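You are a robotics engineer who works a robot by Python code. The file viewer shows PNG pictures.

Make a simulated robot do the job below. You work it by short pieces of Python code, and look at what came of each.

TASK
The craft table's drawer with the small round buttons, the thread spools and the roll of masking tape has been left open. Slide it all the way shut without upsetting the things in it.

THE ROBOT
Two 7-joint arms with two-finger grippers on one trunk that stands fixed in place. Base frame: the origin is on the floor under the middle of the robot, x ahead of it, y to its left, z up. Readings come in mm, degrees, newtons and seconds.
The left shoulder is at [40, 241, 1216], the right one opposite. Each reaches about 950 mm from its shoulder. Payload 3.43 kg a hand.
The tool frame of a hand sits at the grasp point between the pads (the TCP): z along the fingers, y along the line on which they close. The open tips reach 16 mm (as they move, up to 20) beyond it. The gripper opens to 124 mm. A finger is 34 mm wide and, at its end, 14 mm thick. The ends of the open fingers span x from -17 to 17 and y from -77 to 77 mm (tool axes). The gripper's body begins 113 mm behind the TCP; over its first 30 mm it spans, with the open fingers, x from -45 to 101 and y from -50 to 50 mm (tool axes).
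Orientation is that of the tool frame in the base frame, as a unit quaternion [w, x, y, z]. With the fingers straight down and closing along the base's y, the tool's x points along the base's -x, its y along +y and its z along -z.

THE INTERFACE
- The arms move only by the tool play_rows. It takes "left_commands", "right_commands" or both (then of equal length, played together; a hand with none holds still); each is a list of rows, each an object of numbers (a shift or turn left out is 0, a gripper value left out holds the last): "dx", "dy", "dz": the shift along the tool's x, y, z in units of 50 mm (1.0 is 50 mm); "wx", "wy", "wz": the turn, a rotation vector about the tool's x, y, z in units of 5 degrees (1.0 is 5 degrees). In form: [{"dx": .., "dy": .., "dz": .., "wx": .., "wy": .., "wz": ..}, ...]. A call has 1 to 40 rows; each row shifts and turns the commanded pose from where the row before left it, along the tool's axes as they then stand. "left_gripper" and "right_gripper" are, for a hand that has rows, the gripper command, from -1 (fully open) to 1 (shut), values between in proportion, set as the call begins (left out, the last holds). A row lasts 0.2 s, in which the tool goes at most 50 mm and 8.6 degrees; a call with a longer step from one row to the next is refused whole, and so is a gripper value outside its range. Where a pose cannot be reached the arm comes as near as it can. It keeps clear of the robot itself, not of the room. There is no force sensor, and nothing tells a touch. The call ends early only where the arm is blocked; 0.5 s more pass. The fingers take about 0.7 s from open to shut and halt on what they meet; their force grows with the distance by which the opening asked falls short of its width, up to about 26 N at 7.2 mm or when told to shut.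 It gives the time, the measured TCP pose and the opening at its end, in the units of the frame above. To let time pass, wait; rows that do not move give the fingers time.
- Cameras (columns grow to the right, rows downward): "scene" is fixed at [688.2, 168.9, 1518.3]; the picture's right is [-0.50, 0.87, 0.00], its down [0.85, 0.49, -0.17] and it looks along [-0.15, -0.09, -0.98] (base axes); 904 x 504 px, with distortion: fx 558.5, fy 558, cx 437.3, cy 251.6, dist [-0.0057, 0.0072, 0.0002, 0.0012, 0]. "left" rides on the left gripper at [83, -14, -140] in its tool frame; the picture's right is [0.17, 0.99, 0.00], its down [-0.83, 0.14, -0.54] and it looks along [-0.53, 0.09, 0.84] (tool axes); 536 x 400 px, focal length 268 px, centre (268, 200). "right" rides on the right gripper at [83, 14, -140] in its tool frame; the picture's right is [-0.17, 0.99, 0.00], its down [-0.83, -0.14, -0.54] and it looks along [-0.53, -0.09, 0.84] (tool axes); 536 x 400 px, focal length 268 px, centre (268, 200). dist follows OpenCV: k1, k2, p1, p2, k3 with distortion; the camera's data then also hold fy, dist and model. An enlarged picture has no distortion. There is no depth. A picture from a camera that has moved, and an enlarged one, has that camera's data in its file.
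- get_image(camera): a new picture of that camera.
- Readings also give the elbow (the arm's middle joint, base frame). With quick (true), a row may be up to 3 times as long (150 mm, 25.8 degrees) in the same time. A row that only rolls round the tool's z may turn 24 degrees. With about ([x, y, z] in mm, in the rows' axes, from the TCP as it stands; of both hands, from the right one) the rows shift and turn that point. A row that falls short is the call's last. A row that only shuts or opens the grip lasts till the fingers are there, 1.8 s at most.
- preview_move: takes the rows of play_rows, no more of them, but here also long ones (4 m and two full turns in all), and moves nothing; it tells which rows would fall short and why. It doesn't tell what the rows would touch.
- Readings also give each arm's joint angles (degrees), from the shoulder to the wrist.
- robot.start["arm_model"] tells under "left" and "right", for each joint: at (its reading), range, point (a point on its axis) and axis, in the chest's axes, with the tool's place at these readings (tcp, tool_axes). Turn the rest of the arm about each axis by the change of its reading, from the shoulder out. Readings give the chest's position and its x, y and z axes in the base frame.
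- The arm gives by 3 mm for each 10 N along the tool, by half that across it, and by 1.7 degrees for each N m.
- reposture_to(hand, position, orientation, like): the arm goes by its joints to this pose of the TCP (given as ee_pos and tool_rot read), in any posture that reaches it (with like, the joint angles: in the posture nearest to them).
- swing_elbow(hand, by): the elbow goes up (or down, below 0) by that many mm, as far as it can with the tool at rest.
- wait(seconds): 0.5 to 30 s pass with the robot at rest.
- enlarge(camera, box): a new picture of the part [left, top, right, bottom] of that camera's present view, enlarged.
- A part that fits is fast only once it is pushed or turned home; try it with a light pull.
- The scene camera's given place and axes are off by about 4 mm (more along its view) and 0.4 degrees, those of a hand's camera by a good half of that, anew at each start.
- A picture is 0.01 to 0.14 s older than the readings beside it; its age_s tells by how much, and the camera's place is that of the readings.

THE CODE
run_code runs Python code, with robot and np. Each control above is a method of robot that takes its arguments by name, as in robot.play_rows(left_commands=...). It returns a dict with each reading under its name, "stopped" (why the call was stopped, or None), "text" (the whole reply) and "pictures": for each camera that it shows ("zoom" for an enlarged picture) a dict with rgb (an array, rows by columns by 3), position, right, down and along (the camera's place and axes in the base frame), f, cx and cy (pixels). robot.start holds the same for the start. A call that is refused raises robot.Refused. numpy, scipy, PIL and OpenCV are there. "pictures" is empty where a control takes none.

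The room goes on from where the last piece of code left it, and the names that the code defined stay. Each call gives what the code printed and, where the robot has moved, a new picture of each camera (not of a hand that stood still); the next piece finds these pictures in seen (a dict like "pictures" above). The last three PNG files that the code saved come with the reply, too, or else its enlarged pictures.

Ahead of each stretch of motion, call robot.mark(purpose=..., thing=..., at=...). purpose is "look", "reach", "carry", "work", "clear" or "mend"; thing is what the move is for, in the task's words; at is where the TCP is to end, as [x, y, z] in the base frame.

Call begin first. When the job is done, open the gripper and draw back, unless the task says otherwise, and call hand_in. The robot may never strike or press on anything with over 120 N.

Request:
begin()

```text
The code runs in /workdir/runs/start0.
time: 0.0
left_ee_pos: [547.3, 297.1, 921.0]
left_tool_rot: [0.0, -0.05, 0.999, 0.0]
left_width: 124.1
left_joint angles: [63.1, 47.9, -59.6, 96.5, 118.0, -126.5, 92.7]
left_elbow: [286.1, 494.0, 1109.7]
right_ee_pos: [545.6, -156.1, 850.3]
right_tool_rot: [0.0, -0.049, 0.999, 0.0]
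right_width: 123.9
right_joint angles: [76.2, 34.7, -89.5, 93.3, 109.2, -100.4, 84.5]
right_elbow: [350.5, -423.2, 1139.8]
chest position: [-0.0, -0.9, 1214.7]
chest axes: [[1.0, 0.0, 0.0], [0.0, 1.0, 0.0], [0.0, 0.0, 1.0]]
at 0 s; pictures: scene, right, left
```

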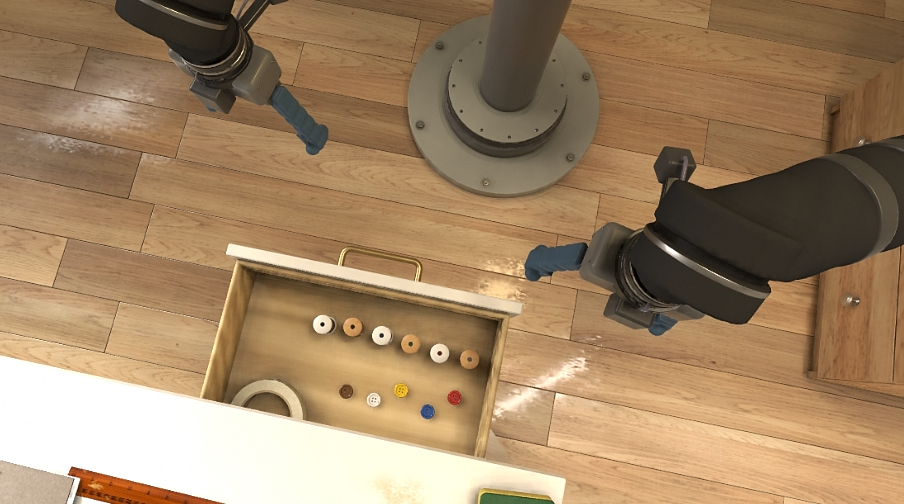

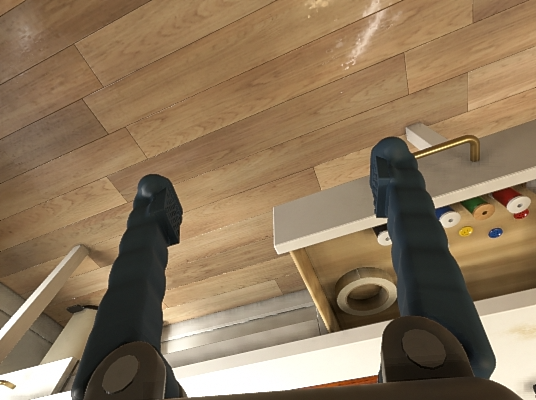

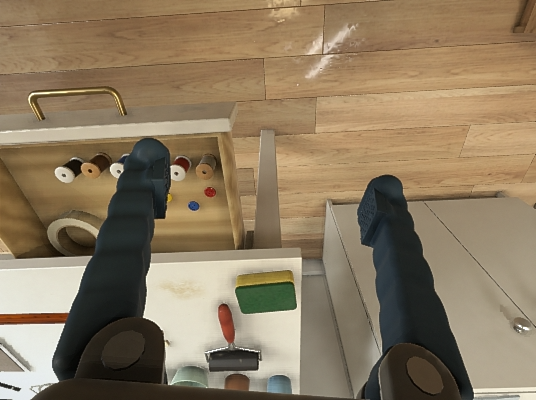

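```python
print(robot.start.keys())
for k,p in robot.start['pictures'].items():
    print(k,{a:(b if a!='rgb' else b.shape) for a,b in p.items()})
print(robot.start['arm_model'])
from PIL import Image
S=robot.start['pictures']
for k in S: Image.fromarray(S[k]['rgb']).save(f'{k}0.png')
import os
for k in S: os.rename(f'{k}0.png',f'/tmp/{k}0.png')
z1=robot.enlarge(camera='scene',box=[190,220,550,470])
z2=robot.enlarge(camera='left',box=[0,60,300,285])
z3=robot.enlarge(camera='right',box=[256,110,536,350])
```

```text
dict_keys(['stopped', 'text', 'time', 'left_ee_pos', 'left_tool_rot', 'left_width', 'left_joint angles', 'left_elbow', 'right_ee_pos', 'right_tool_rot', 'right_width', 'right_joint angles', 'right_elbow', 'chest position', 'chest axes', 'pictures', 'arm_model'])
scene {'position': array([ 688.2,  168.9, 1518.3]), 'right': array([-0.4973,  0.8676,  0.    ]), 'down': array([ 0.8545,  0.4898, -0.1727]), 'along': array([-0.1498, -0.0859, -0.985 ]), 'f': 558.5, 'cx': 437.3, 'cy': 251.6, 'fy': 558.0, 'dist': array([-0.0057,  0.0072,  0.0002,  0.0012,  0.    ]), 'model': 'radial', 'age_s': 0.071, 'rgb': (504, 904, 3)}
right {'position': array([ 461.5, -151.6,  989.2]), 'right': array([0.0674, 0.9977, 0.0014]), 'down': array([ 0.8409, -0.0576,  0.5381]), 'along': array([ 0.5368, -0.0351, -0.8429]), 'f': 268.1, 'cx': 268.0, 'cy': 200.0, 'age_s': 0.025, 'rgb': (400, 536, 3)}
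left {'position': array([ 466.9,  273.7, 1059.5]), 'right': array([-2.612e-01,  9.653e-01, -7.000e-04]), 'down': array([0.8122, 0.2202, 0.5402]), 'along': array([ 0.5216,  0.1405, -0.8415]), 'f': 268.1, 'cx': 268.0, 'cy': 200.0, 'age_s': 0.039, 'rgb': (400, 536, 3)}
{'left': {'at': [63.14, 47.86, -59.61, 96.51, 117.99, -126.46, 92.7], 'range': [[-66.0, 170.0], [-23.0, 147.0], [-147.0, 147.0], [2.0, 144.0], [-164.0, 164.0], [-164.0, 164.0], [-172.0, 172.0]], 'point': [[40.0, 168.3, 0.0], [40.0, 241.2, 0.0], [105.8, 322.7, -33.3], [284.2, 494.7, -106.0], [382.9, 445.5, -94.0], [547.2, 296.4, -49.7], [547.2, 296.4, -104.7]], 'axis': [[0.0, -1.0, 0.0], [0.4518, 0.0, 0.8921], [-0.5986, -0.7415, 0.3031], [-0.0551, -0.3394, -0.939], [-0.7262, 0.6591, -0.1957], [-0.8648, -0.0455, 0.5], [-0.0002, 0.0002, 1.0]], 'slides': [False, False, False, False, False, False, False], 'tcp': [547.3, 296.4, -294.7], 'tool_axes': [[-0.995, -0.0997, -0.0002], [-0.0997, 0.995, -0.0002], [0.0002, -0.0002, -1.0]]}, 'right': {'at': [76.24, 34.7, -89.49, 93.26, 109.2, -100.35, 84.47], 'range': [[-66.0, 170.0], [-23.0, 147.0], [-147.0, 147.0], [2.0, 144.0], [-164.0, 164.0], [-164.0, 164.0], [-172.0, 172.0]], 'point': [[40.0, -168.4, 0.0], [40.0, -241.3, 0.0], [127.8, -303.8, -21.5], [349.8, -424.1, -75.6], [429.9, -349.5, -94.2], [545.0, -156.5, -120.3], [545.0, -156.5, -175.3]], 'axis': [[0.0, -1.0, 0.0], [-0.2378, 0.0, -0.9713], [0.7986, -0.5692, -0.1955], [0.2329, -0.0074, 0.9725], [0.5086, 0.8532, -0.1154], [0.8659, 0.0024, -0.5001], [0.0, 0.0001, -1.0]], 'slides': [False, False, False, False, False, False, False], 'tcp': [545.0, -156.4, -365.3], 'tool_axes': [[-0.9951, -0.0991, 0.0], [-0.0991, 0.9951, 0.0001], [0.0, 0.0001, -1.0]]}}
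at 0 s; pictures: scene0.png, right0.png, left0.png
```

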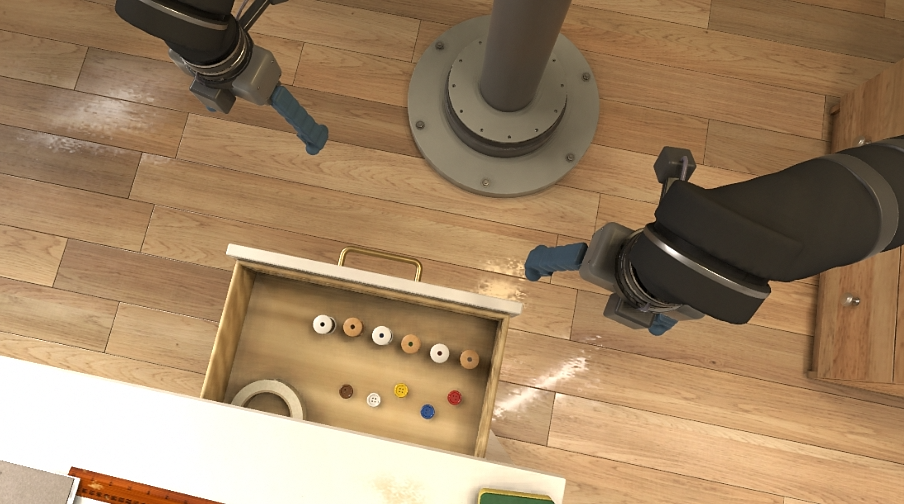

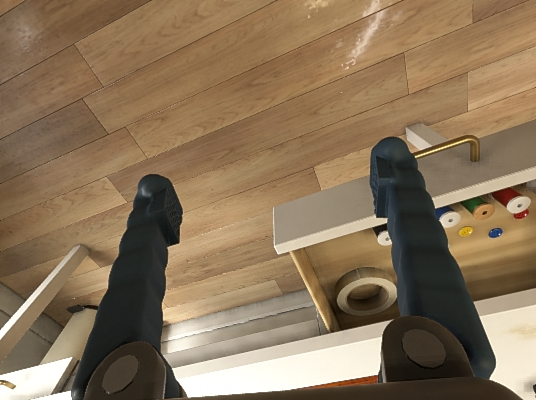

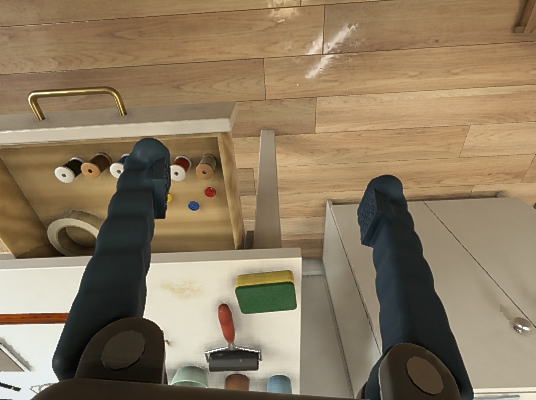

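```python
z1=robot.enlarge(camera='scene',box=[190,220,550,470])
z2=robot.enlarge(camera='left',box=[0,60,300,285])
z3=robot.enlarge(camera='right',box=[256,110,536,350])
for z in (z1,z2,z3):
    p=z['pictures']['zoom']
    print({a:(b if a!='rgb' else b.shape) for a,b in p.items()})
```

```text
{'position': array([ 688.2,  168.9, 1518.3]), 'right': array([-0.4973,  0.8676,  0.    ]), 'down': array([ 0.8545,  0.4898, -0.1727]), 'along': array([-0.1498, -0.0859, -0.985 ]), 'f': 1128.5, 'cx': 588.7, 'cy': 63.9, 'age_s': 0.071, 'rgb': (506, 904, 3)}
{'position': array([ 466.9,  273.7, 1059.5]), 'right': array([-2.612e-01,  9.653e-01, -7.000e-04]), 'down': array([0.8122, 0.2202, 0.5402]), 'along': array([ 0.5216,  0.1405, -0.8415]), 'f': 476.7, 'cx': 476.4, 'cy': 248.9, 'age_s': 0.039, 'rgb': (400, 536, 3)}
{'position': array([ 461.5, -151.6,  989.2]), 'right': array([0.0674, 0.9977, 0.0014]), 'down': array([ 0.8409, -0.0576,  0.5381]), 'along': array([ 0.5368, -0.0351, -0.8429]), 'f': 446.9, 'cx': 89.3, 'cy': 150.0, 'age_s': 0.025, 'rgb': (400, 536, 3)}
at 0 s; pictures: 005_zoom.png, 006_zoom.png, 007_zoom.png
```

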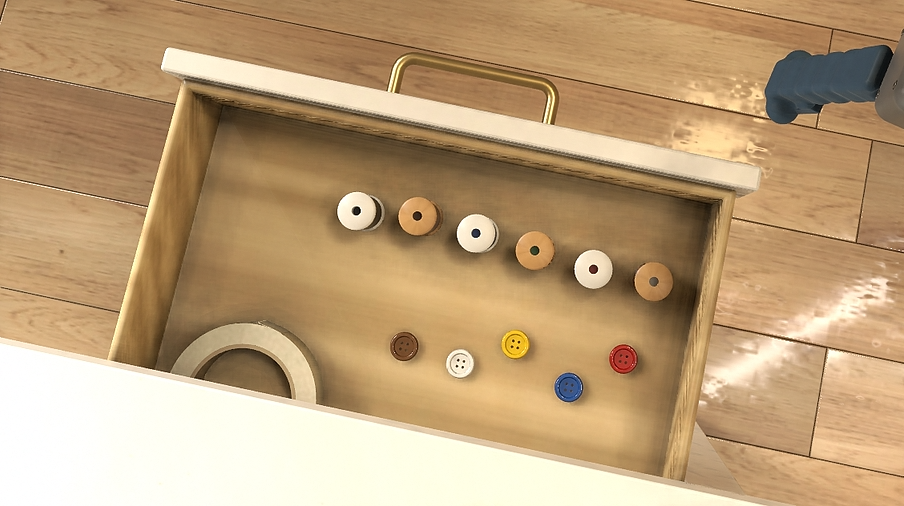

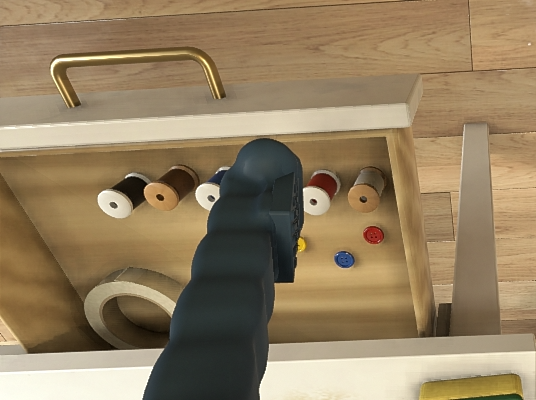

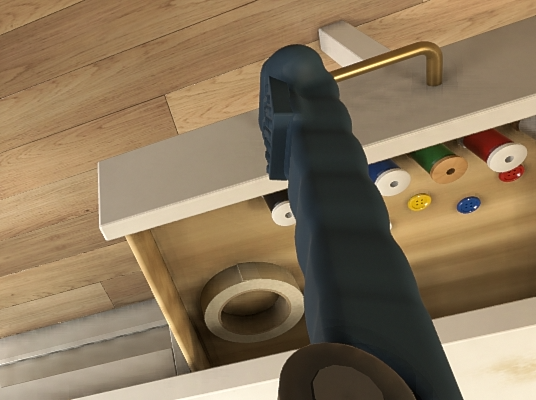

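```python
Z=[z['pictures']['zoom'] for z in (z1,z2,z3)]
def ray(p,u,v):
    d=p['along']+p['right']*(u-p['cx'])/p['f']+p['down']*(v-p['cy'])/p['f']
    return np.array(p['position']),d/np.linalg.norm(d)
def tri(obs):
    A=np.zeros((3,3));b=np.zeros(3);R=[]
    for p,u,v in obs:
        o,d=ray(p,u,v);M=np.eye(3)-np.outer(d,d);A+=M;b+=M@o;R.append((o,M))
    x=np.linalg.solve(A,b)
    return x.round(1),[round(float(np.linalg.norm(M@(x-o))),1) for o,M in R]
def atz(p,u,v,z):
    o,d=ray(p,u,v);return (o+d*(z-o[2])/d[2]).round(1)
def proj(p,x):
    d=np.array(x)-p['position'];return (round(p['cx']+p['f']*(d@p['right'])/(d@p['along']),1),round(p['cy']+p['f']*(d@p['down'])/(d@p['along']),1))
s,l,r=Z
print('blue',tri([(s,569,387),(l,344,260),(r,468,205)]))
print('red',tri([(s,623,358),(l,373,235)]))
print('yellow',tri([(s,515,344),(r,420,202)]))
print('spool red',tri([(s,593,269),(l,314,202),(r,509,159)]))
print('spool1',tri([(s,356,211),(l,114,205)]))
print('spool green',tri([(s,535,250),(r,450,171)]))
print('front top outer corner right side',tri([(s,167,47),(r,100,226)]))
print('front top outer corner left side',tri([(s,761,169),(l,407,105)]))
print('handle corner left',tri([(s,551,88),(l,203,56),(r,433,50)]))
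print('handle corner right',tri([(s,404,60),(l,58,63)]))
print('handle foot left',tri([(l,219,96),(r,434,82)]))
z4=robot.enlarge(camera='scene',box=[320,230,450,305])
z5=robot.enlarge(camera='left',box=[10,70,144,170])
z6=robot.enlarge(camera='right',box=[400,110,534,210])
```

```text
blue (array([775.6, 207.6, 641. ]), [5.5, 4.3, 1.7])
red (array([738.9, 231.9, 636.9]), [4.9, 4.9])
yellow (array([766. , 153.3, 645.8]), [3.5, 3.5])
spool red (array([690.8, 180.2, 681.3]), [6.0, 4.7, 1.9])
spool1 (array([744.5,   3.9, 673.4]), [4.3, 4.3])
spool green (array([698.3, 132.4, 685.5]), [2.6, 2.6])
front top outer corner right side (array([ 705. , -163.3,  724.6]), [5.0, 5.0])
front top outer corner left side (array([572.6, 246.9, 717. ]), [4.4, 4.4])
handle corner left (array([590.8,  86.8, 677.4]), [6.7, 5.3, 2.4])
handle corner right (array([628.6, -28.3, 662.6]), [3.4, 3.4])
handle foot left (array([619.3, 102.2, 673.9]), [0.4, 0.4])
at 0 s; pictures: 008_zoom.png, 009_zoom.png, 010_zoom.png
```

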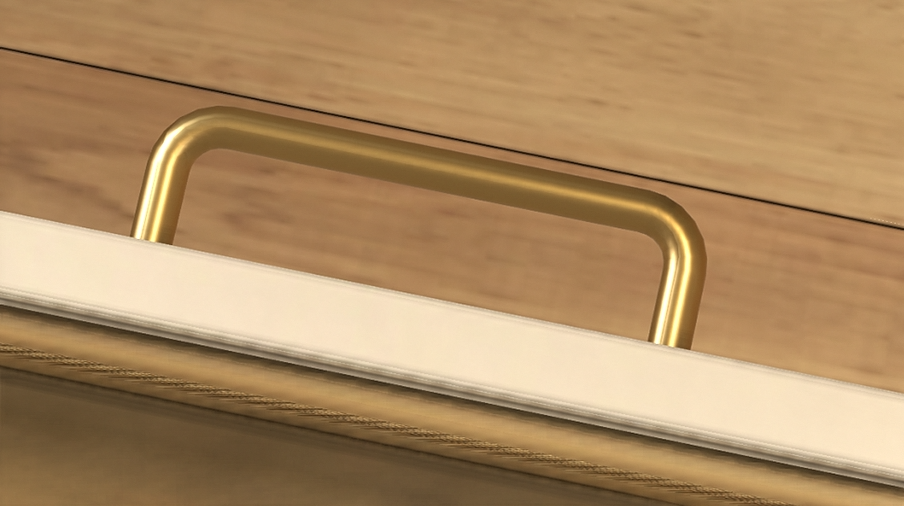

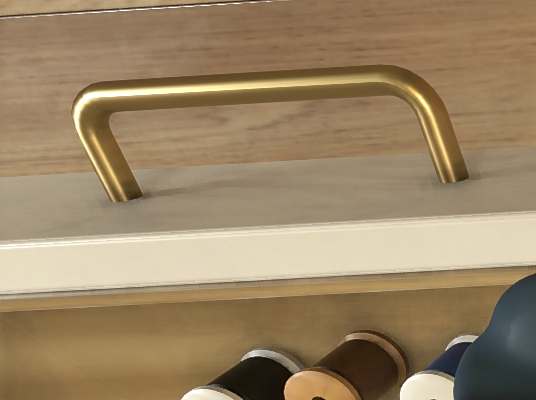

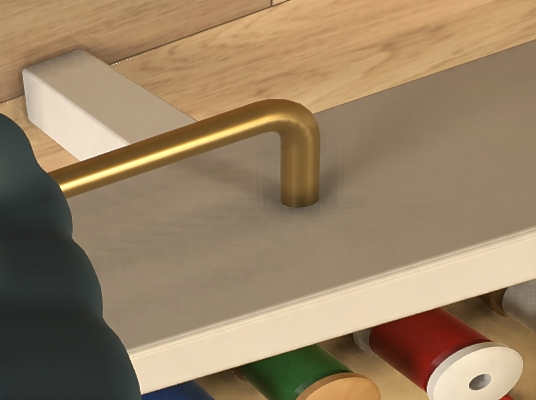

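```python
z7=robot.enlarge(camera='scene',box=[420,380,620,504])
z8=robot.enlarge(camera='left',box=[190,95,350,295])
z9=robot.enlarge(camera='right',box=[250,230,410,380])
for z in (z7,z8,z9):
    p=z['pictures']['zoom']
    print({a:(b if a!='rgb' else b.shape) for a,b in p.items() if a in('f','cx','cy','rgb')})
```

```text
{'f': 2274.3, 'cx': 115.8, 'cy': -523.1, 'rgb': (506, 904, 3)}
{'f': 536.3, 'cx': 264.0, 'cy': 210.0, 'rgb': (400, 536, 3)}
{'f': 715.0, 'cx': 102.7, 'cy': -80.0, 'rgb': (400, 536, 3)}
at 0 s; pictures: 011_zoom.png, 012_zoom.png, 013_zoom.png
```

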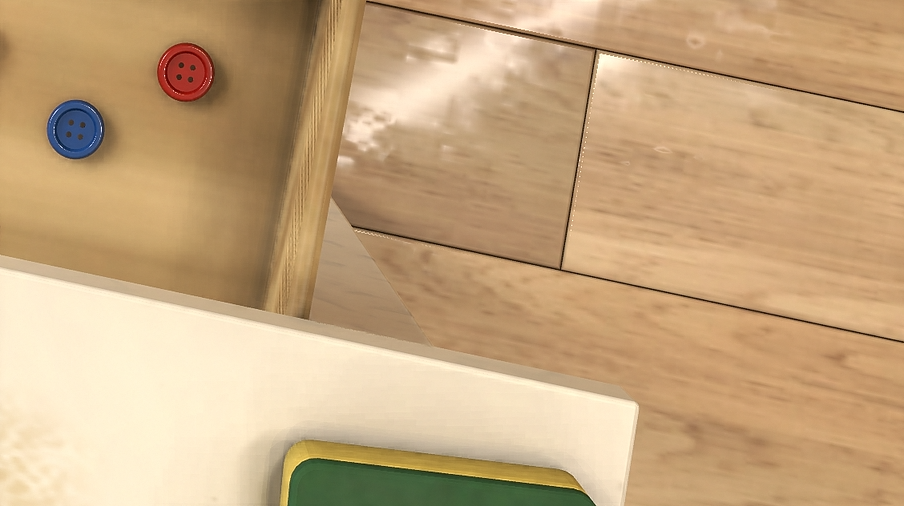

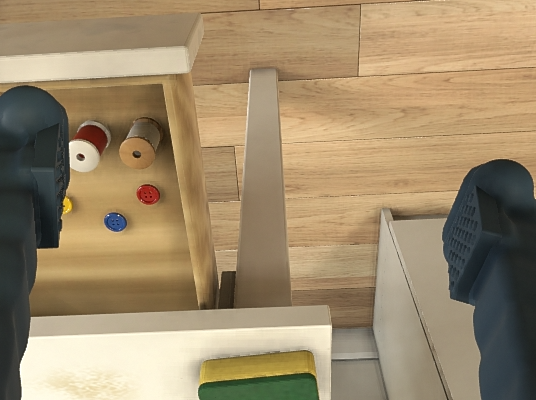

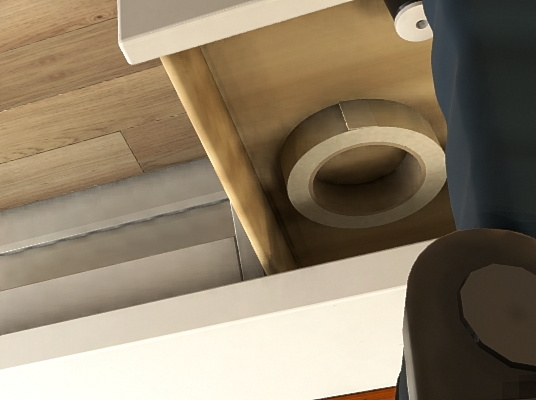

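```python
s7,l8,r9=[z['pictures']['zoom'] for z in (z7,z8,z9)]
print('table corner top',tri([(s7,638,403),(l8,332,325)]))
print('table corner bottom',tri([(s7,622,386),(l8,329,306)]))
def plane_line(obsA,obsB):
    Ns=[];ds=[]
    for p,a,b in (obsA,obsB):
        o,d1=ray(p,*a);o,d2=ray(p,*b);N=np.cross(d1,d2);N/=np.linalg.norm(N);Ns.append(N);ds.append(N@o)
    t=np.cross(*Ns);t/=np.linalg.norm(t)
    x=np.linalg.solve(np.array([Ns[0],Ns[1],[0,1,0]]),[ds[0],ds[1],150])
    return x.round(1),t.round(4)
print('table top edge',plane_line((l8,(30,337),(330,324)),(r9,(0,369),(400,286))))
print('table top edge s-r',plane_line((s7,(0,268),(636,402)),(r9,(0,369),(400,286))))
for z in (740,750,760):
    a,b=atz(s,0,343,z),atz(s,740,499,z);print(z,a,b,np.degrees(np.arctan2(*(a-b)[[0,1]]*[1,-1])))
    a,b=atz(l8,30,337,z),atz(l8,330,324,z);print(z,a,b,np.degrees(np.arctan2(*(a-b)[[0,1]]*[1,-1])))
    a,b=atz(r9,0,369,z),atz(r9,400,286,z);print(z,a,b,np.degrees(np.arctan2(*(a-b)[[0,1]]*[1,-1])))
print('leg foot',atz(l8,250,69,0),atz(l8,277,68,0))
th=np.radians(17.9);n=np.array([np.cos(th),np.sin(th),0]);t=np.array([-np.sin(th),np.cos(th),0])
def nt(x):return np.array([x@n,x@t,x[2]]).round(1)
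print(nt(atz(l8,250,69,0)),nt(atz(l8,277,68,0)))
for z in (715,720,725):
    print(z,'scene',nt(atz(s,167,47,z)),nt(atz(s,761,169,z)),'left',nt(atz(l,0,125,z)),nt(atz(l,407,105,z)),'right',nt(atz(r,100,226,z)),nt(atz(r,535,94,z)))
```

```text
table corner top (array([748.7, 401.1, 750.4]), [4.4, 4.4])
table corner bottom (array([748.4, 400.5, 729. ]), [4.6, 4.6])
table top edge (array([836.8, 150. , 747.7]), array([ 0.3361, -0.9416, -0.0181]))
table top edge s-r (array([831.3, 150. , 750.5]), array([ 0.3176, -0.9482, -0.0076]))
740 [ 931.3 -147.2  740. ] [771.8 331.2 740. ] 18.438541710577244
740 [837.7 171.3 740. ] [758.  408.3 740. ] 18.587118867283753
740 [ 982.  -257.4  740. ] [899.    2.4 740. ] 17.717460333577957
750 [ 928.1 -143.1  750. ] [770.7 329.1 750. ] 18.434948822922006
750 [826.1 174.5 750. ] [748.9 404.1 750. ] 18.584545818524525
750 [ 961.1 -253.2  750. ] [881.5  -3.8 750. ] 17.701315008653705
760 [ 925.  -139.1  760. ] [769.7 327.  760. ] 18.427572950213897
760 [814.5 177.7 760. ] [739.8 399.8 760. ] 18.58959292651812
760 [ 940.2 -249.   760. ] [863.9 -10.  760. ] 17.70551971816012
leg foot [806.1 335.5   0. ] [790.  387.3   0. ]
[870.2  71.5   0. ] [870.8 125.7   0. ]
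715 scene [ 620.  -381.4  715. ] [617.9  55.7 715. ] left [ 624.3 -239.3  715. ] [624.   62.1 715. ] right [ 626.9 -369.9  715. ] [625.4 -54.7 715. ]
720 scene [ 620.5 -379.4  720. ] [618.5  55.  720. ] left [ 622.9 -234.1  720. ] [622.7  62.9 720. ] right [ 622.5 -368.3  720. ] [621.1 -59.  720. ]
725 scene [ 621.1 -377.4  725. ] [619.   54.3 725. ] left [ 621.4 -228.9  725. ] [621.3  63.7 725. ] right [ 618.3 -366.8  725. ] [616.8 -63.1 725. ]
at 0 s; pictures: none, as the robot has not moved
```

```python
za=robot.enlarge(camera='left',box=[215,195,305,262])
zb=robot.enlarge(camera='right',box=[280,280,370,347])
zc=robot.enlarge(camera='right',box=[255,180,345,267])
for z in (za,zb,zc):
    p=z['pictures']['zoom']
    print({a:(b if a!='rgb' else b.shape) for a,b in p.items() if a in('f','cx','cy','rgb')})
```

```text
{'f': 1596.9, 'cx': 315.6, 'cy': 30.3, 'rgb': (400, 536, 3)}
{'f': 1596.9, 'cx': -71.5, 'cy': -476.0, 'rgb': (400, 536, 3)}
{'f': 1232.8, 'cx': 120.9, 'cy': 92.0, 'rgb': (400, 536, 3)}
at 0 s; pictures: 014_zoom.png, 015_zoom.png, 016_zoom.png
```

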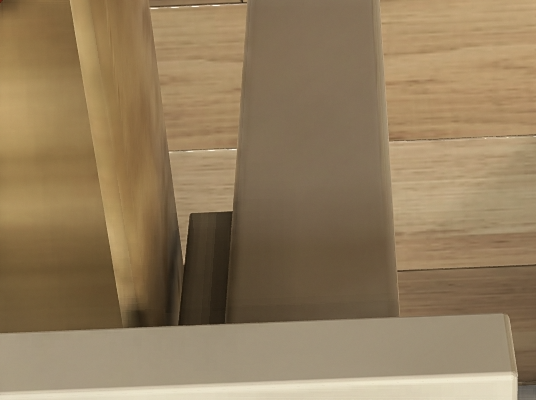

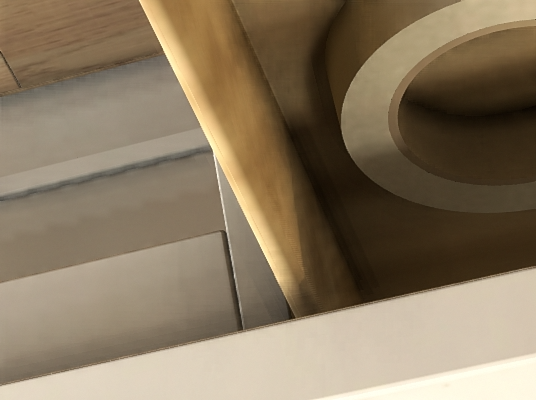

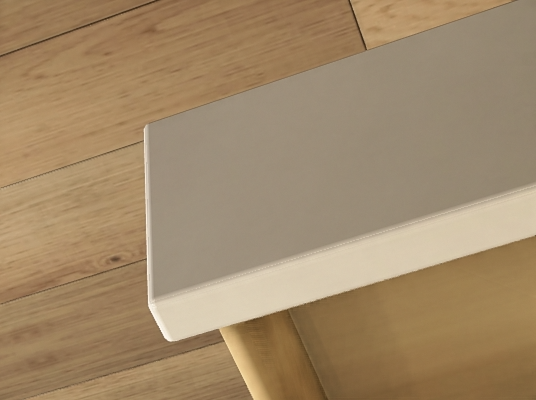

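```python
th=np.radians(18.1);n=np.array([np.cos(th),np.sin(th),0]);t=np.array([-np.sin(th),np.cos(th),0])
la,rb,rc=[z['pictures']['zoom'] for z in (za,zb,zc)]
def onpl(p,u,v,N,c):
    o,d=ray(p,u,v);return o+d*(c-o@N)/(d@N)
def W(a,b,z):return a*n+b*t+np.array([0,0,z])
print('panel top outer corner',nt(atz(rc,150,302,721)),'inner',nt(atz(rc,168,341,721)))
print('panel bottom',nt(onpl(rc,146,125,n,621)))
print('panel left',nt(atz(l8,187,46,721)),nt(atz(l8,189,72,721)),nt(onpl(l8,201,14,n,622)))
print('table corner',nt(tri([(s7,638,403),(l8,332,325)])[0]))
print('table edge left cam',nt(atz(la,0,392,750)),nt(atz(la,515,372,750)),'under',nt(onpl(la,505,314,n,837)))
print('table edge right cam',nt(atz(r9,0,369,750)),nt(atz(r9,400,286,750)),nt(onpl(r9,400,248,n,836)))
for z in (600,610,620,630,640):
    print(z,'apron',nt(atz(rb,226,231,z)),nt(atz(rb,0,283,z)),'strip',nt(atz(la,190,213,z)),nt(atz(la,232,211,z)))
for c in (850,860,870,880):
    print(c,'leg',[nt(onpl(l8,u,v,n,c)) for u,v in((250,69),(277,68))],[nt(onpl(la,u,v,n,c)) for u,v in((226,322),(399,316))], 'apron edge',nt(onpl(rb,243,329,n,c)),nt(onpl(rb,226,231,n,c)))
from scipy.spatial.transform import Rotation as Rot
def q2R(q):return Rot.from_quat([q[1],q[2],q[3],q[0]])
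def toolR(pitch,yaw):
    p,y=np.radians(pitch),np.radians(yaw)
    z=np.array([np.cos(p)*np.cos(y),np.cos(p)*np.sin(y),-np.sin(p)]);yy=np.array([-np.sin(y),np.cos(y),0]);x=np.cross(yy,z)
    return Rot.from_matrix(np.array([x,yy,z]).T)
def rows_for(p0,R0,poses):
    rows=[];p,R=np.array(p0,float),R0
    for P,Q in poses:
        d=R.inv().apply(np.array(P)-p)/50;w=np.degrees((R.inv()*Q).as_rotvec())/5
        rows.append(dict(dx=float(d[0]),dy=float(d[1]),dz=float(d[2]),wx=float(w[0]),wy=float(w[1]),wz=float(w[2])));p,R=np.array(P),Q
    return rows
p0=np.array(robot.start['left_ee_pos']);R0=q2R(robot.start['left_tool_rot'])
for tt,zz,pit,yaw in ((0,680,32,8),(20,685,32,8),(-30,680,32,5),(20,685,30,18)):
    Q=toolR(pit,yaw)
    r_=robot.preview_move(left_commands=rows_for(p0,R0,[(W(560,tt,zz),Q)]+[(W(a,tt,zz),Q) for a in (700,800,820,830,840,850,860,870)]))
    print(tt,zz,pit,yaw,r_['text'])
```

```text
panel top outer corner [ 620.6 -370.3  721. ] inner [ 636.9 -370.9  721. ]
panel bottom [ 621.  -369.9  629.1]
panel left [621.3  61.7 721. ] [637.9  60.8 721. ] [622.   61.5 631.7]
table corner [836.3 148.6 750.4]
table edge left cam [838.5  13.7 750. ] [838.2 152.2 750. ] under [837.  151.6 728.8]
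table edge right cam [ 834.9 -539.3  750. ] [ 836.7 -277.5  750. ] [ 836.  -269.7  728. ]
600 apron [ 980.8 -395.2  600. ] [ 979.9 -492.2  600. ] strip [901.   49.1 600. ] [900.9  64.6 600. ]
610 apron [ 965.6 -392.4  610. ] [ 964.8 -486.9  610. ] strip [892.9  50.6 610. ] [892.8  65.8 610. ]
620 apron [ 950.5 -389.7  620. ] [ 949.6 -481.7  620. ] strip [884.8  52.  620. ] [884.7  66.9 620. ]
630 apron [ 935.3 -386.9  630. ] [ 934.5 -476.4  630. ] strip [876.8  53.4 630. ] [876.6  67.9 630. ]
640 apron [ 920.2 -384.1  640. ] [ 919.4 -471.2  640. ] strip [868.6  54.9 640. ] [868.5  69.1 640. ]
850 leg [array([850. ,  71.3,  63.5]), array([850. , 122.3,  65.6])] [array([850. ,  72.1, 713.8]), array([850. , 122.5, 714. ])] apron edge [ 850.  -371.3  718.3] [ 850.  -371.3  686.4]
860 leg [array([860. ,  69.9,  32.5]), array([860. , 122.5,  34.7])] [array([860. ,  70.8, 703. ]), array([860. , 122.7, 703.3])] apron edge [ 860.  -373.1  712.4] [ 860.  -373.1  679.8]
870 leg [array([870. ,  68.6,   1.4]), array([870. , 122.7,   3.8])] [array([870. ,  69.4, 692.3]), array([870. , 123. , 692.5])] apron edge [ 870.  -375.   706.5] [ 870.  -374.9  673.2]
880 leg [array([880. ,  67.2, -29.6]), array([880. , 122.9, -27.2])] [array([880. ,  68.1, 681.5]), array([880. , 123.2, 681.8])] apron edge [ 880.  -376.8  700.6] [ 880.  -376.8  666.5]
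0 680 32 8 left hand would fall short: row 9 (row 9: the arm is stretched; short by 9.0 mm and 0.0 degrees; no clear posture reaches the last pose from here)
20 685 32 8 every row is in reach
-30 680 32 5 left hand would fall short: row 8, 9 (row 8: the arm is stretched; short by 8.0 mm and 0.0 degrees; no clear posture reaches the last pose from here)
20 685 30 18 left hand would fall short: row 9 (row 9: the arm is stretched; short by 8.0 mm and 0.0 degrees; no clear posture reaches the last pose from here)
at 0 s; pictures: scene
```

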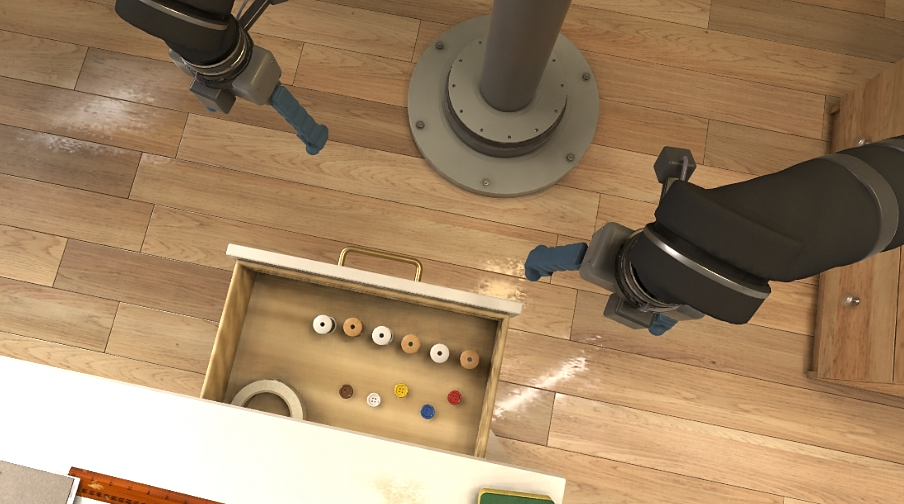

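```python
TT,ZZ=10,681
Q=toolR(30,10)
P1=W(580,TT,ZZ)
Pc=W(535,35,760)
N=14
poses=[]
dR=(R0.inv()*Q).as_rotvec()
for i in range(1,N+1):
    u=i/N;sm=u*u*(3-2*u)
    P=(1-sm)**2*p0+2*sm*(1-sm)*Pc+sm**2*P1
    poses.append((P,R0*Rot.from_rotvec(dR*sm)))
rows=rows_for(p0,R0,poses)
print([nt(P).tolist() for P,_ in poses])
pv=robot.preview_move(left_commands=rows_for(p0,R0,poses+[(W(a,TT,ZZ),Q) for a in (620,660,700,740,780,820,840,850,860,865)]))
print(pv['text'])
if 'every row is in reach' in pv['text']:
    robot.mark(purpose='reach',thing="the drawer's front",at=P1.round(0).tolist())
    res=robot.play_rows(left_commands=rows,left_gripper=1)
    print(res['text']);print(nt(np.array(res['left_ee_pos'])))
```

```text
[[610.3, 110.1, 916.3], [604.3, 104.0, 903.4], [595.9, 94.8, 884.1], [586.6, 83.7, 860.4], [577.7, 71.7, 834.1], [570.5, 59.6, 807.0], [565.6, 48.1, 780.5], [563.6, 37.8, 755.9], [564.2, 29.0, 734.0], [567.0, 22.0, 715.5], [571.1, 16.6, 700.8], [575.4, 12.9, 690.0], [578.7, 10.7, 683.3], [580.0, 10.0, 681.0]]
every row is in reach
time: 3.3
left_ee_pos: [547.7, 189.0, 681.0]
left_tool_rot: [0.498, -0.077, 0.863, 0.043]
left_width: 0.0
left_joint angles: [23.6, 33.5, -72.6, 95.6, -7.9, -78.2, 118.5]
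left_elbow: [178.1, 418.8, 921.7]
right_ee_pos: [545.6, -156.1, 850.3]
right_tool_rot: [0.0, -0.049, 0.999, 0.0]
right_width: 123.9
right_joint angles: [76.2, 34.7, -89.5, 93.3, 109.2, -100.4, 84.5]
right_elbow: [350.5, -423.2, 1139.8]
left joints allow a turn about the tool's z of: [350.0, -130.0]
chest position: [-0.0, -0.9, 1214.7]
chest axes: [[1.0, 0.0, 0.0], [0.0, 1.0, 0.0], [0.0, 0.0, 1.0]]
[579.3   9.5 681. ]
at 3 s; pictures: scene, left
```

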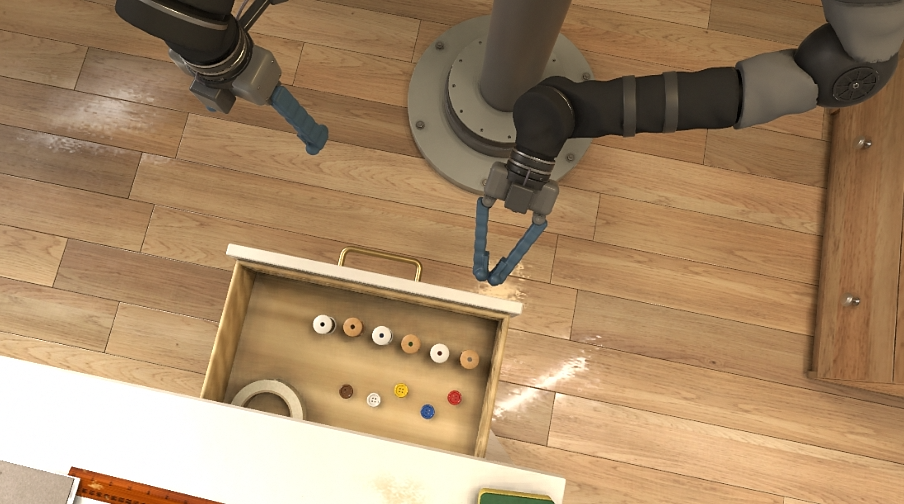

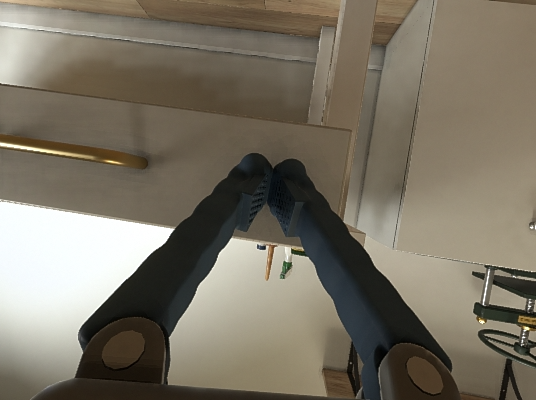

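```python
steps=np.array([1.5,3,4,4,4,4,4,4.5,5.5,6.5,7.5,8.5]+[9]*16+[8.5,8,7,6,5,4,3,2,1])
print(len(steps),steps.sum())
ns=580+np.cumsum(steps)
poses=[(W(a,TT,ZZ),Q) for a in ns]
rows=rows_for(P1,Q,poses)
robot.mark(purpose='work',thing='the drawer',at=poses[-1][0].round(0).tolist())
res=robot.play_rows(left_commands=rows)
print(res['text']);print(ns[-1],nt(np.array(res['left_ee_pos'])))
Pcur=poses[-1][0]
```

```text
37 245.5
time: 11.2
left_ee_pos: [780.3, 265.8, 680.7]
left_tool_rot: [0.498, -0.077, 0.863, 0.043]
left_width: 0.0
left_joint angles: [47.5, 19.2, -76.3, 43.5, -8.0, -36.7, 107.8]
left_elbow: [306.9, 335.2, 982.9]
right_ee_pos: [545.5, -156.2, 850.4]
right_tool_rot: [0.0, -0.049, 0.999, 0.0]
right_width: 123.9
right_joint angles: [76.2, 34.7, -89.5, 93.3, 109.2, -100.3, 84.5]
right_elbow: [350.5, -423.2, 1139.8]
left joints allow a turn about the tool's z of: [320.0, -210.0]
chest position: [-0.1, -1.0, 1214.7]
chest axes: [[1.0, 0.0, 0.0001], [0.0, 1.0, 0.0001], [-0.0001, -0.0001, 1.0]]
825.5 [824.3  10.2 680.7]
at 11 s; pictures: scene, left
```

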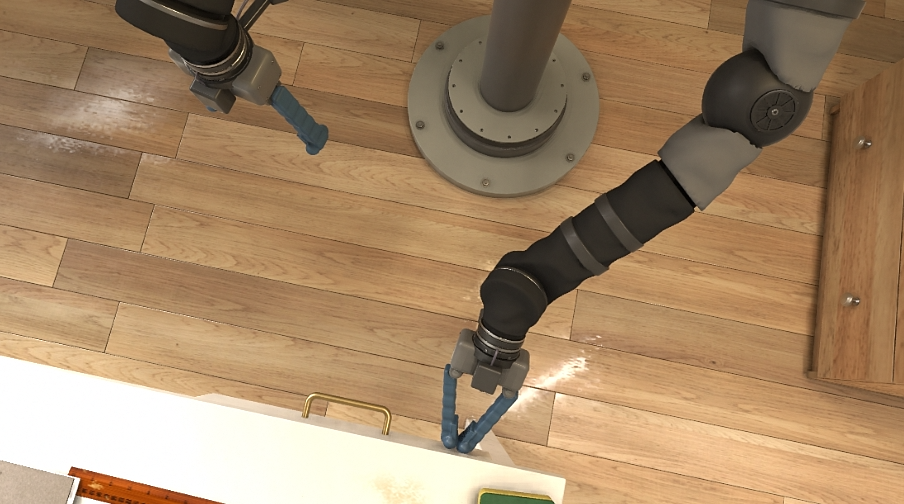

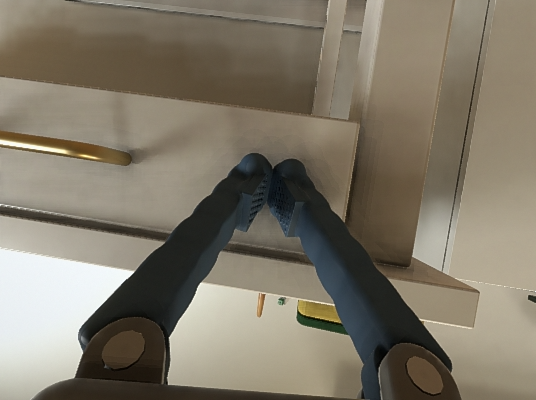

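```python
L1=seen['left'];print({a:b for a,b in L1.items() if a!='rgb'})
zd=robot.enlarge(camera='left',box=[290,90,490,340])
ze=robot.enlarge(camera='right',box=[270,240,536,400])
zf=robot.enlarge(camera='scene',box=[180,370,540,490])
for z in (zd,ze,zf):
    p=z['pictures']['zoom']
    print({a:(b if a!='rgb' else b.shape) for a,b in p.items() if a in('f','cx','cy','rgb')})
```

```text
{'position': array([624.1, 224.7, 680.1]), 'right': array([-0.252 ,  0.9566, -0.1461]), 'down': array([-0.0732,  0.1317,  0.9886]), 'along': array([0.9649, 0.2599, 0.0369]), 'f': 268.1, 'cx': 268.0, 'cy': 200.0, 'age_s': 0.05}
{'f': 429.0, 'cx': 107.2, 'cy': 176.0, 'rgb': (400, 536, 3)}
{'f': 540.3, 'cx': -4.0, 'cy': -3.0, 'rgb': (400, 536, 3)}
{'f': 1399.5, 'cx': 646.7, 'cy': -148.5, 'rgb': (506, 904, 3)}
at 11 s; pictures: 027_zoom.png, 028_zoom.png, 029_zoom.png
```

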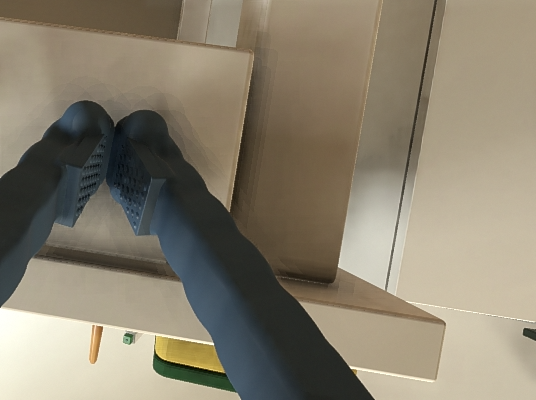

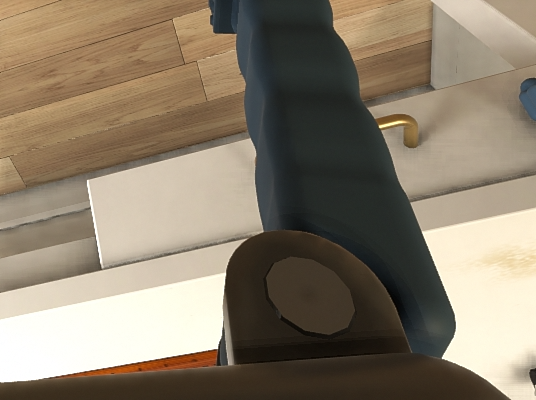

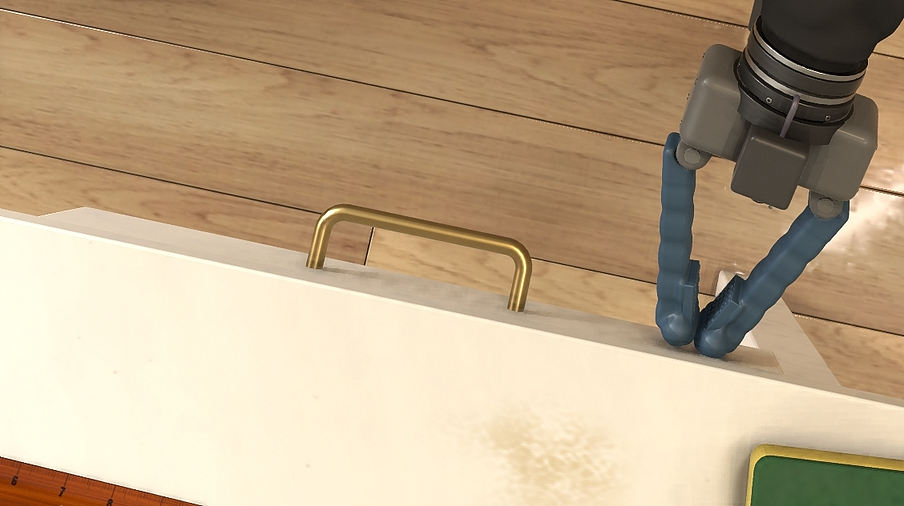

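```python
ld,re_,sf=[z['pictures']['zoom'] for z in (zd,ze,zf)]
print('panel bottom right corner (right cam)',nt(atz(re_,89,180,629.1)),nt(onpl(re_,89,180,t,-370)))
print('panel bottom-left corner',nt(onpl(ld,254,51,t,61.5)),nt(atz(ld,254,51,631)))
print('leg top outer',nt(onpl(ld,337,282,t,122.8)),nt(atz(ld,337,282,728.5)))
print('table under corner',nt(onpl(ld,446,322,t,151.6)),nt(atz(ld,446,322,728.5)))
print('table top corner',nt(onpl(ld,437,381,t,151.6)),nt(atz(ld,437,381,750)))
print('handle foot',tri([(sf,516,310),(re_,411,145),(L1,130,158)]),nt(tri([(sf,516,310),(re_,411,145),(L1,130,158)])[0]))
print('handle bar scene now',nt(atz(sf,430,227,675)),'before',nt(atz(s,478,70,675)))
zg=robot.enlarge(camera='left',box=[300,85,400,160])
zh=robot.enlarge(camera='left',box=[330,200,450,290])
zi=robot.enlarge(camera='right',box=[270,310,360,377])
for z in (zg,zh,zi):
    p=z['pictures']['zoom']
    print({a:(b if a!='rgb' else b.shape) for a,b in p.items() if a in('f','cx','cy','rgb')})
```

```text
panel bottom right corner (right cam) [ 843.2 -368.   629.1] [ 854.4 -370.   620.2]
panel bottom-left corner [840.2  61.5 628.1] [830.3  59.2 631. ]
leg top outer [868.5 122.8 720.9] [906.7 142.  728.5]
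table under corner [838.4 151.6 723.9] [856.9 165.6 728.5]
table top corner [837.6 151.6 747.5] [844.1 156.5 750. ]
handle foot (array([832.6, 170.9, 673.2]), [7.4, 2.0, 6.0]) [844.5 -96.2 673.2]
handle bar scene now [ 805.6 -162.   675. ] before [ 583.5 -164.5  675. ]
{'f': 1430.1, 'cx': -169.3, 'cy': 613.3, 'rgb': (400, 536, 3)}
{'f': 1191.7, 'cx': -274.2, 'cy': 0.0, 'rgb': (400, 536, 3)}
{'f': 1596.9, 'cx': -11.9, 'cy': -654.6, 'rgb': (400, 536, 3)}
at 11 s; pictures: 030_zoom.png, 031_zoom.png, 032_zoom.png
```

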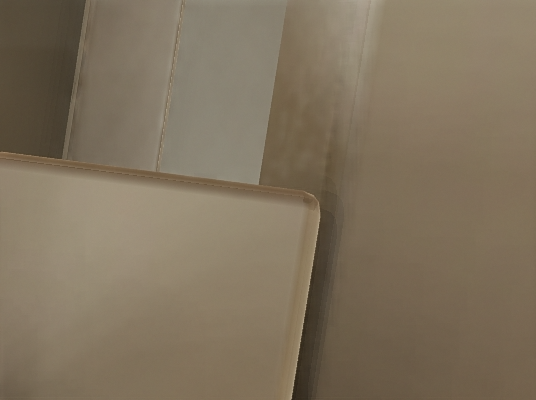

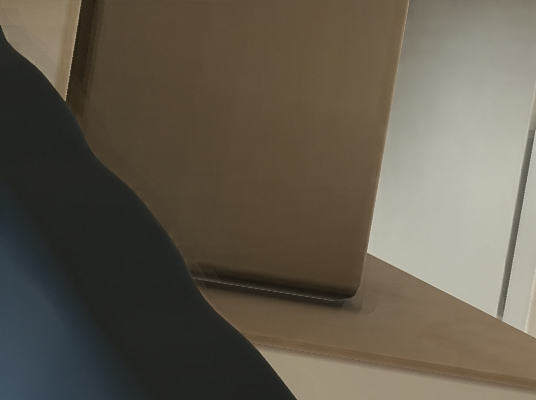

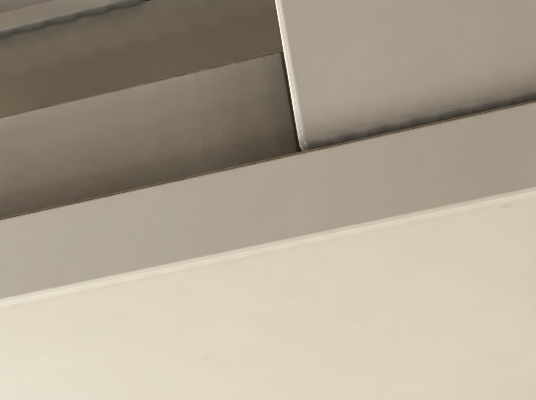

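```python
ncur=825.5
steps=np.array([1.5,2.5,3,3,3,2.5,2,2,1.5,1])
ns=ncur+np.cumsum(steps)
poses=[(W(a,TT,ZZ),Q) for a in ns]
rows=rows_for(Pcur,Q,poses)
robot.mark(purpose='work',thing='the drawer',at=poses[-1][0].round(0).tolist())
res=robot.play_rows(left_commands=rows)
print(res['text']);print(res['stopped'],ns[-1],nt(np.array(res['left_ee_pos'])))
Pcur=poses[-1][0];ncur=ns[-1]
ze2=robot.enlarge(camera='right',box=[270,310,360,377])
zf2=robot.enlarge(camera='scene',box=[180,370,540,490])
zd2=robot.enlarge(camera='left',box=[290,90,490,340])
```

```text
time: 13.5
left_ee_pos: [795.4, 271.6, 683.1]
left_tool_rot: [0.499, -0.077, 0.862, 0.043]
left_width: 0.0
left_joint angles: [49.2, 15.4, -76.4, 34.6, -11.0, -31.4, 108.2]
left_elbow: [319.4, 308.8, 984.2]
right_ee_pos: [544.2, -156.1, 850.5]
right_tool_rot: [0.001, -0.049, 0.999, 0.0]
right_width: 123.9
right_joint angles: [76.2, 34.7, -89.5, 93.3, 109.2, -100.3, 84.5]
right_elbow: [350.5, -423.2, 1139.8]
left joints allow a turn about the tool's z of: [320.0, -340.0]
chest position: [-1.4, -0.3, 1216.5]
chest axes: [[1.0, 0.0003, 0.0011], [-0.0003, 1.0, 0.0002], [-0.0011, -0.0002, 1.0]]
None 847.5 [840.4  11.  683.1]
at 14 s; pictures: scene, left, 034_zoom.png, 035_zoom.png, 036_zoom.png
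```

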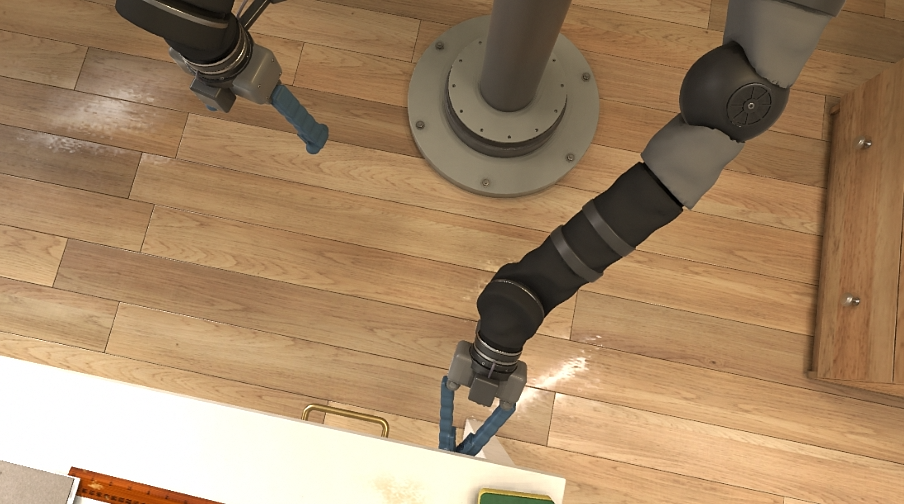

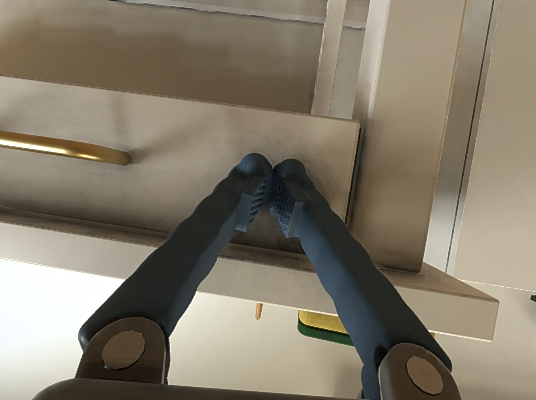

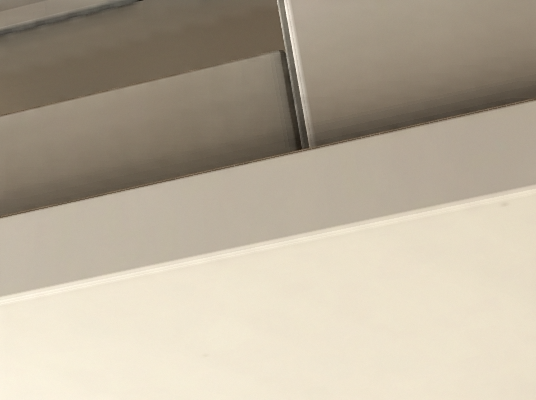

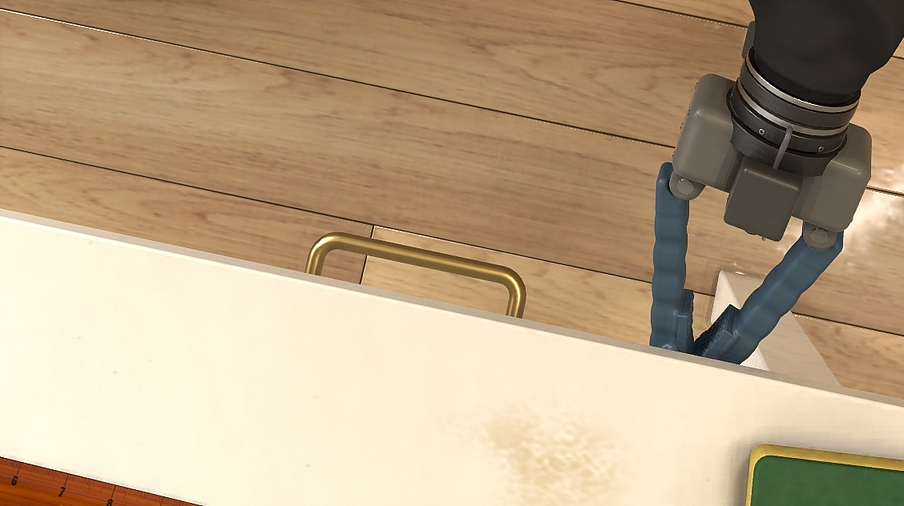

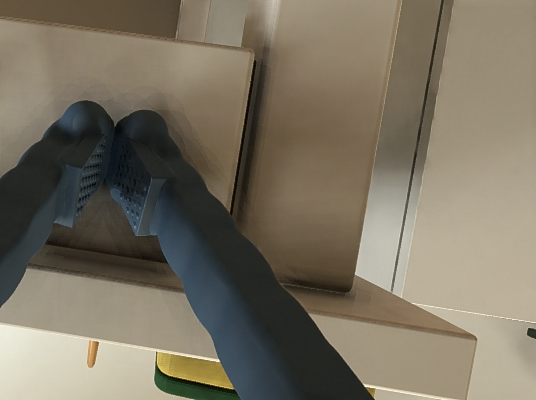

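```python
sf2=zf2['pictures']['zoom']
print('handle bar now',nt(atz(sf2,425,255,675)))
print('housing edge start',[nt(onpl(rb,213,152,n,c)) for c in (868,877,885)])
zj=robot.enlarge(camera='right',box=[280,275,370,342])
zk=robot.enlarge(camera='left',box=[310,105,400,172])
zl=robot.enlarge(camera='left',box=[0,160,200,310])
for z in (zj,zk,zl):
    p=z['pictures']['zoom']
    print({a:(b if a!='rgb' else b.shape) for a,b in p.items() if a in('f','cx','cy','rgb','position')})
```

```text
handle bar now [ 821.7 -161.3  675. ]
housing edge start [array([ 868. , -374.3,  644.9]), array([ 877. , -376. ,  638.4]), array([ 885. , -377.4,  632.6])]
{'position': array([ 460.4, -151.3,  989.1]), 'f': 1596.9, 'cx': -71.5, 'cy': -446.2, 'rgb': (400, 536, 3)}
{'position': array([640.3, 227.6, 679.6]), 'f': 1596.9, 'cx': -250.1, 'cy': 566.3, 'rgb': (400, 536, 3)}
{'position': array([640.3, 227.6, 679.6]), 'f': 715.0, 'cx': 714.7, 'cy': 106.7, 'rgb': (400, 536, 3)}
at 14 s; pictures: 038_zoom.png, 039_zoom.png, 040_zoom.png
```

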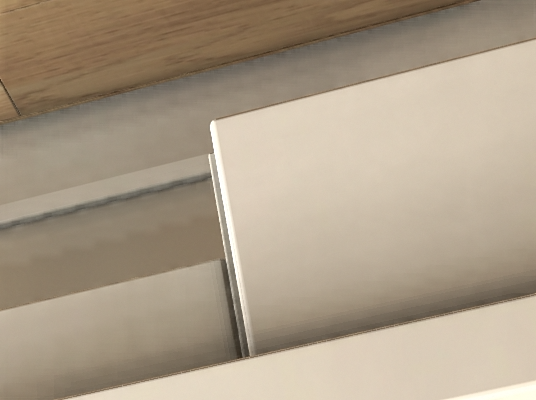

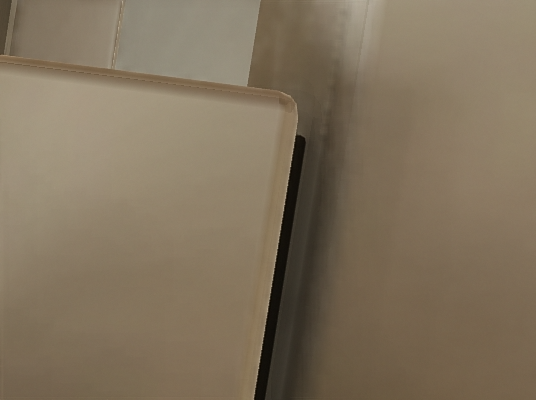

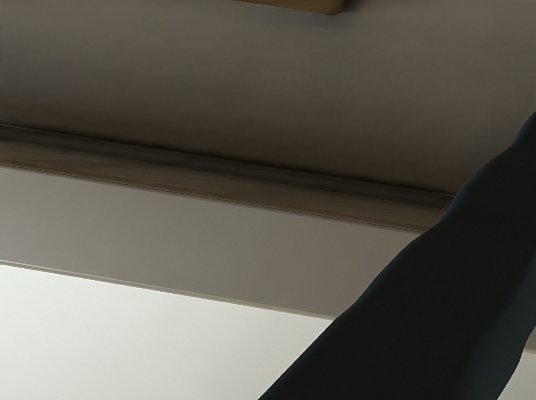

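```python
rj,lk,ll=[z['pictures']['zoom'] for z in (zj,zk,zl)]
for c in (860,870,875,880,885,890):
    print(c,'first left view',nt(onpl(la,215,212,n,c)),'left now',nt(onpl(lk,305,136,n,c)),'right',nt(onpl(rj,208,155,n,c)),'apron',nt(onpl(rj,222,259,n,c)))
print('panel corner left now',nt(onpl(lk,297,92,n,859)),'right',nt(onpl(rj,214,121,n,859)),nt(atz(rj,214,121,629.1)))
```

```text
860 first left view [860.   64.6 650.7] left now [860.   62.4 631.2] right [ 860.  -372.6  641.9] apron [ 860.  -373.9  680.5]
870 first left view [870.   63.1 638.3] left now [870.   64.9 628.5] right [ 870.  -374.4  634.5] apron [ 870.  -375.7  673.9]
875 first left view [875.   62.3 632.1] left now [875.   66.1 627.2] right [ 875.  -375.3  630.8] apron [ 875.  -376.6  670.6]
880 first left view [880.   61.6 626. ] left now [880.   67.4 625.9] right [ 880.  -376.2  627.1] apron [ 880.  -377.6  667.3]
885 first left view [885.   60.8 619.8] left now [885.   68.6 624.5] right [ 885.  -377.1  623.4] apron [ 885.  -378.5  664. ]
890 first left view [890.   60.  613.6] left now [890.   69.9 623.2] right [ 890.  -378.1  619.7] apron [ 890.  -379.4  660.7]
panel corner left now [859.   60.6 626.9] right [ 859.  -368.3  630. ] [ 860.2 -368.5  629.1]
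at 14 s; pictures: none, as the robot has not moved
```

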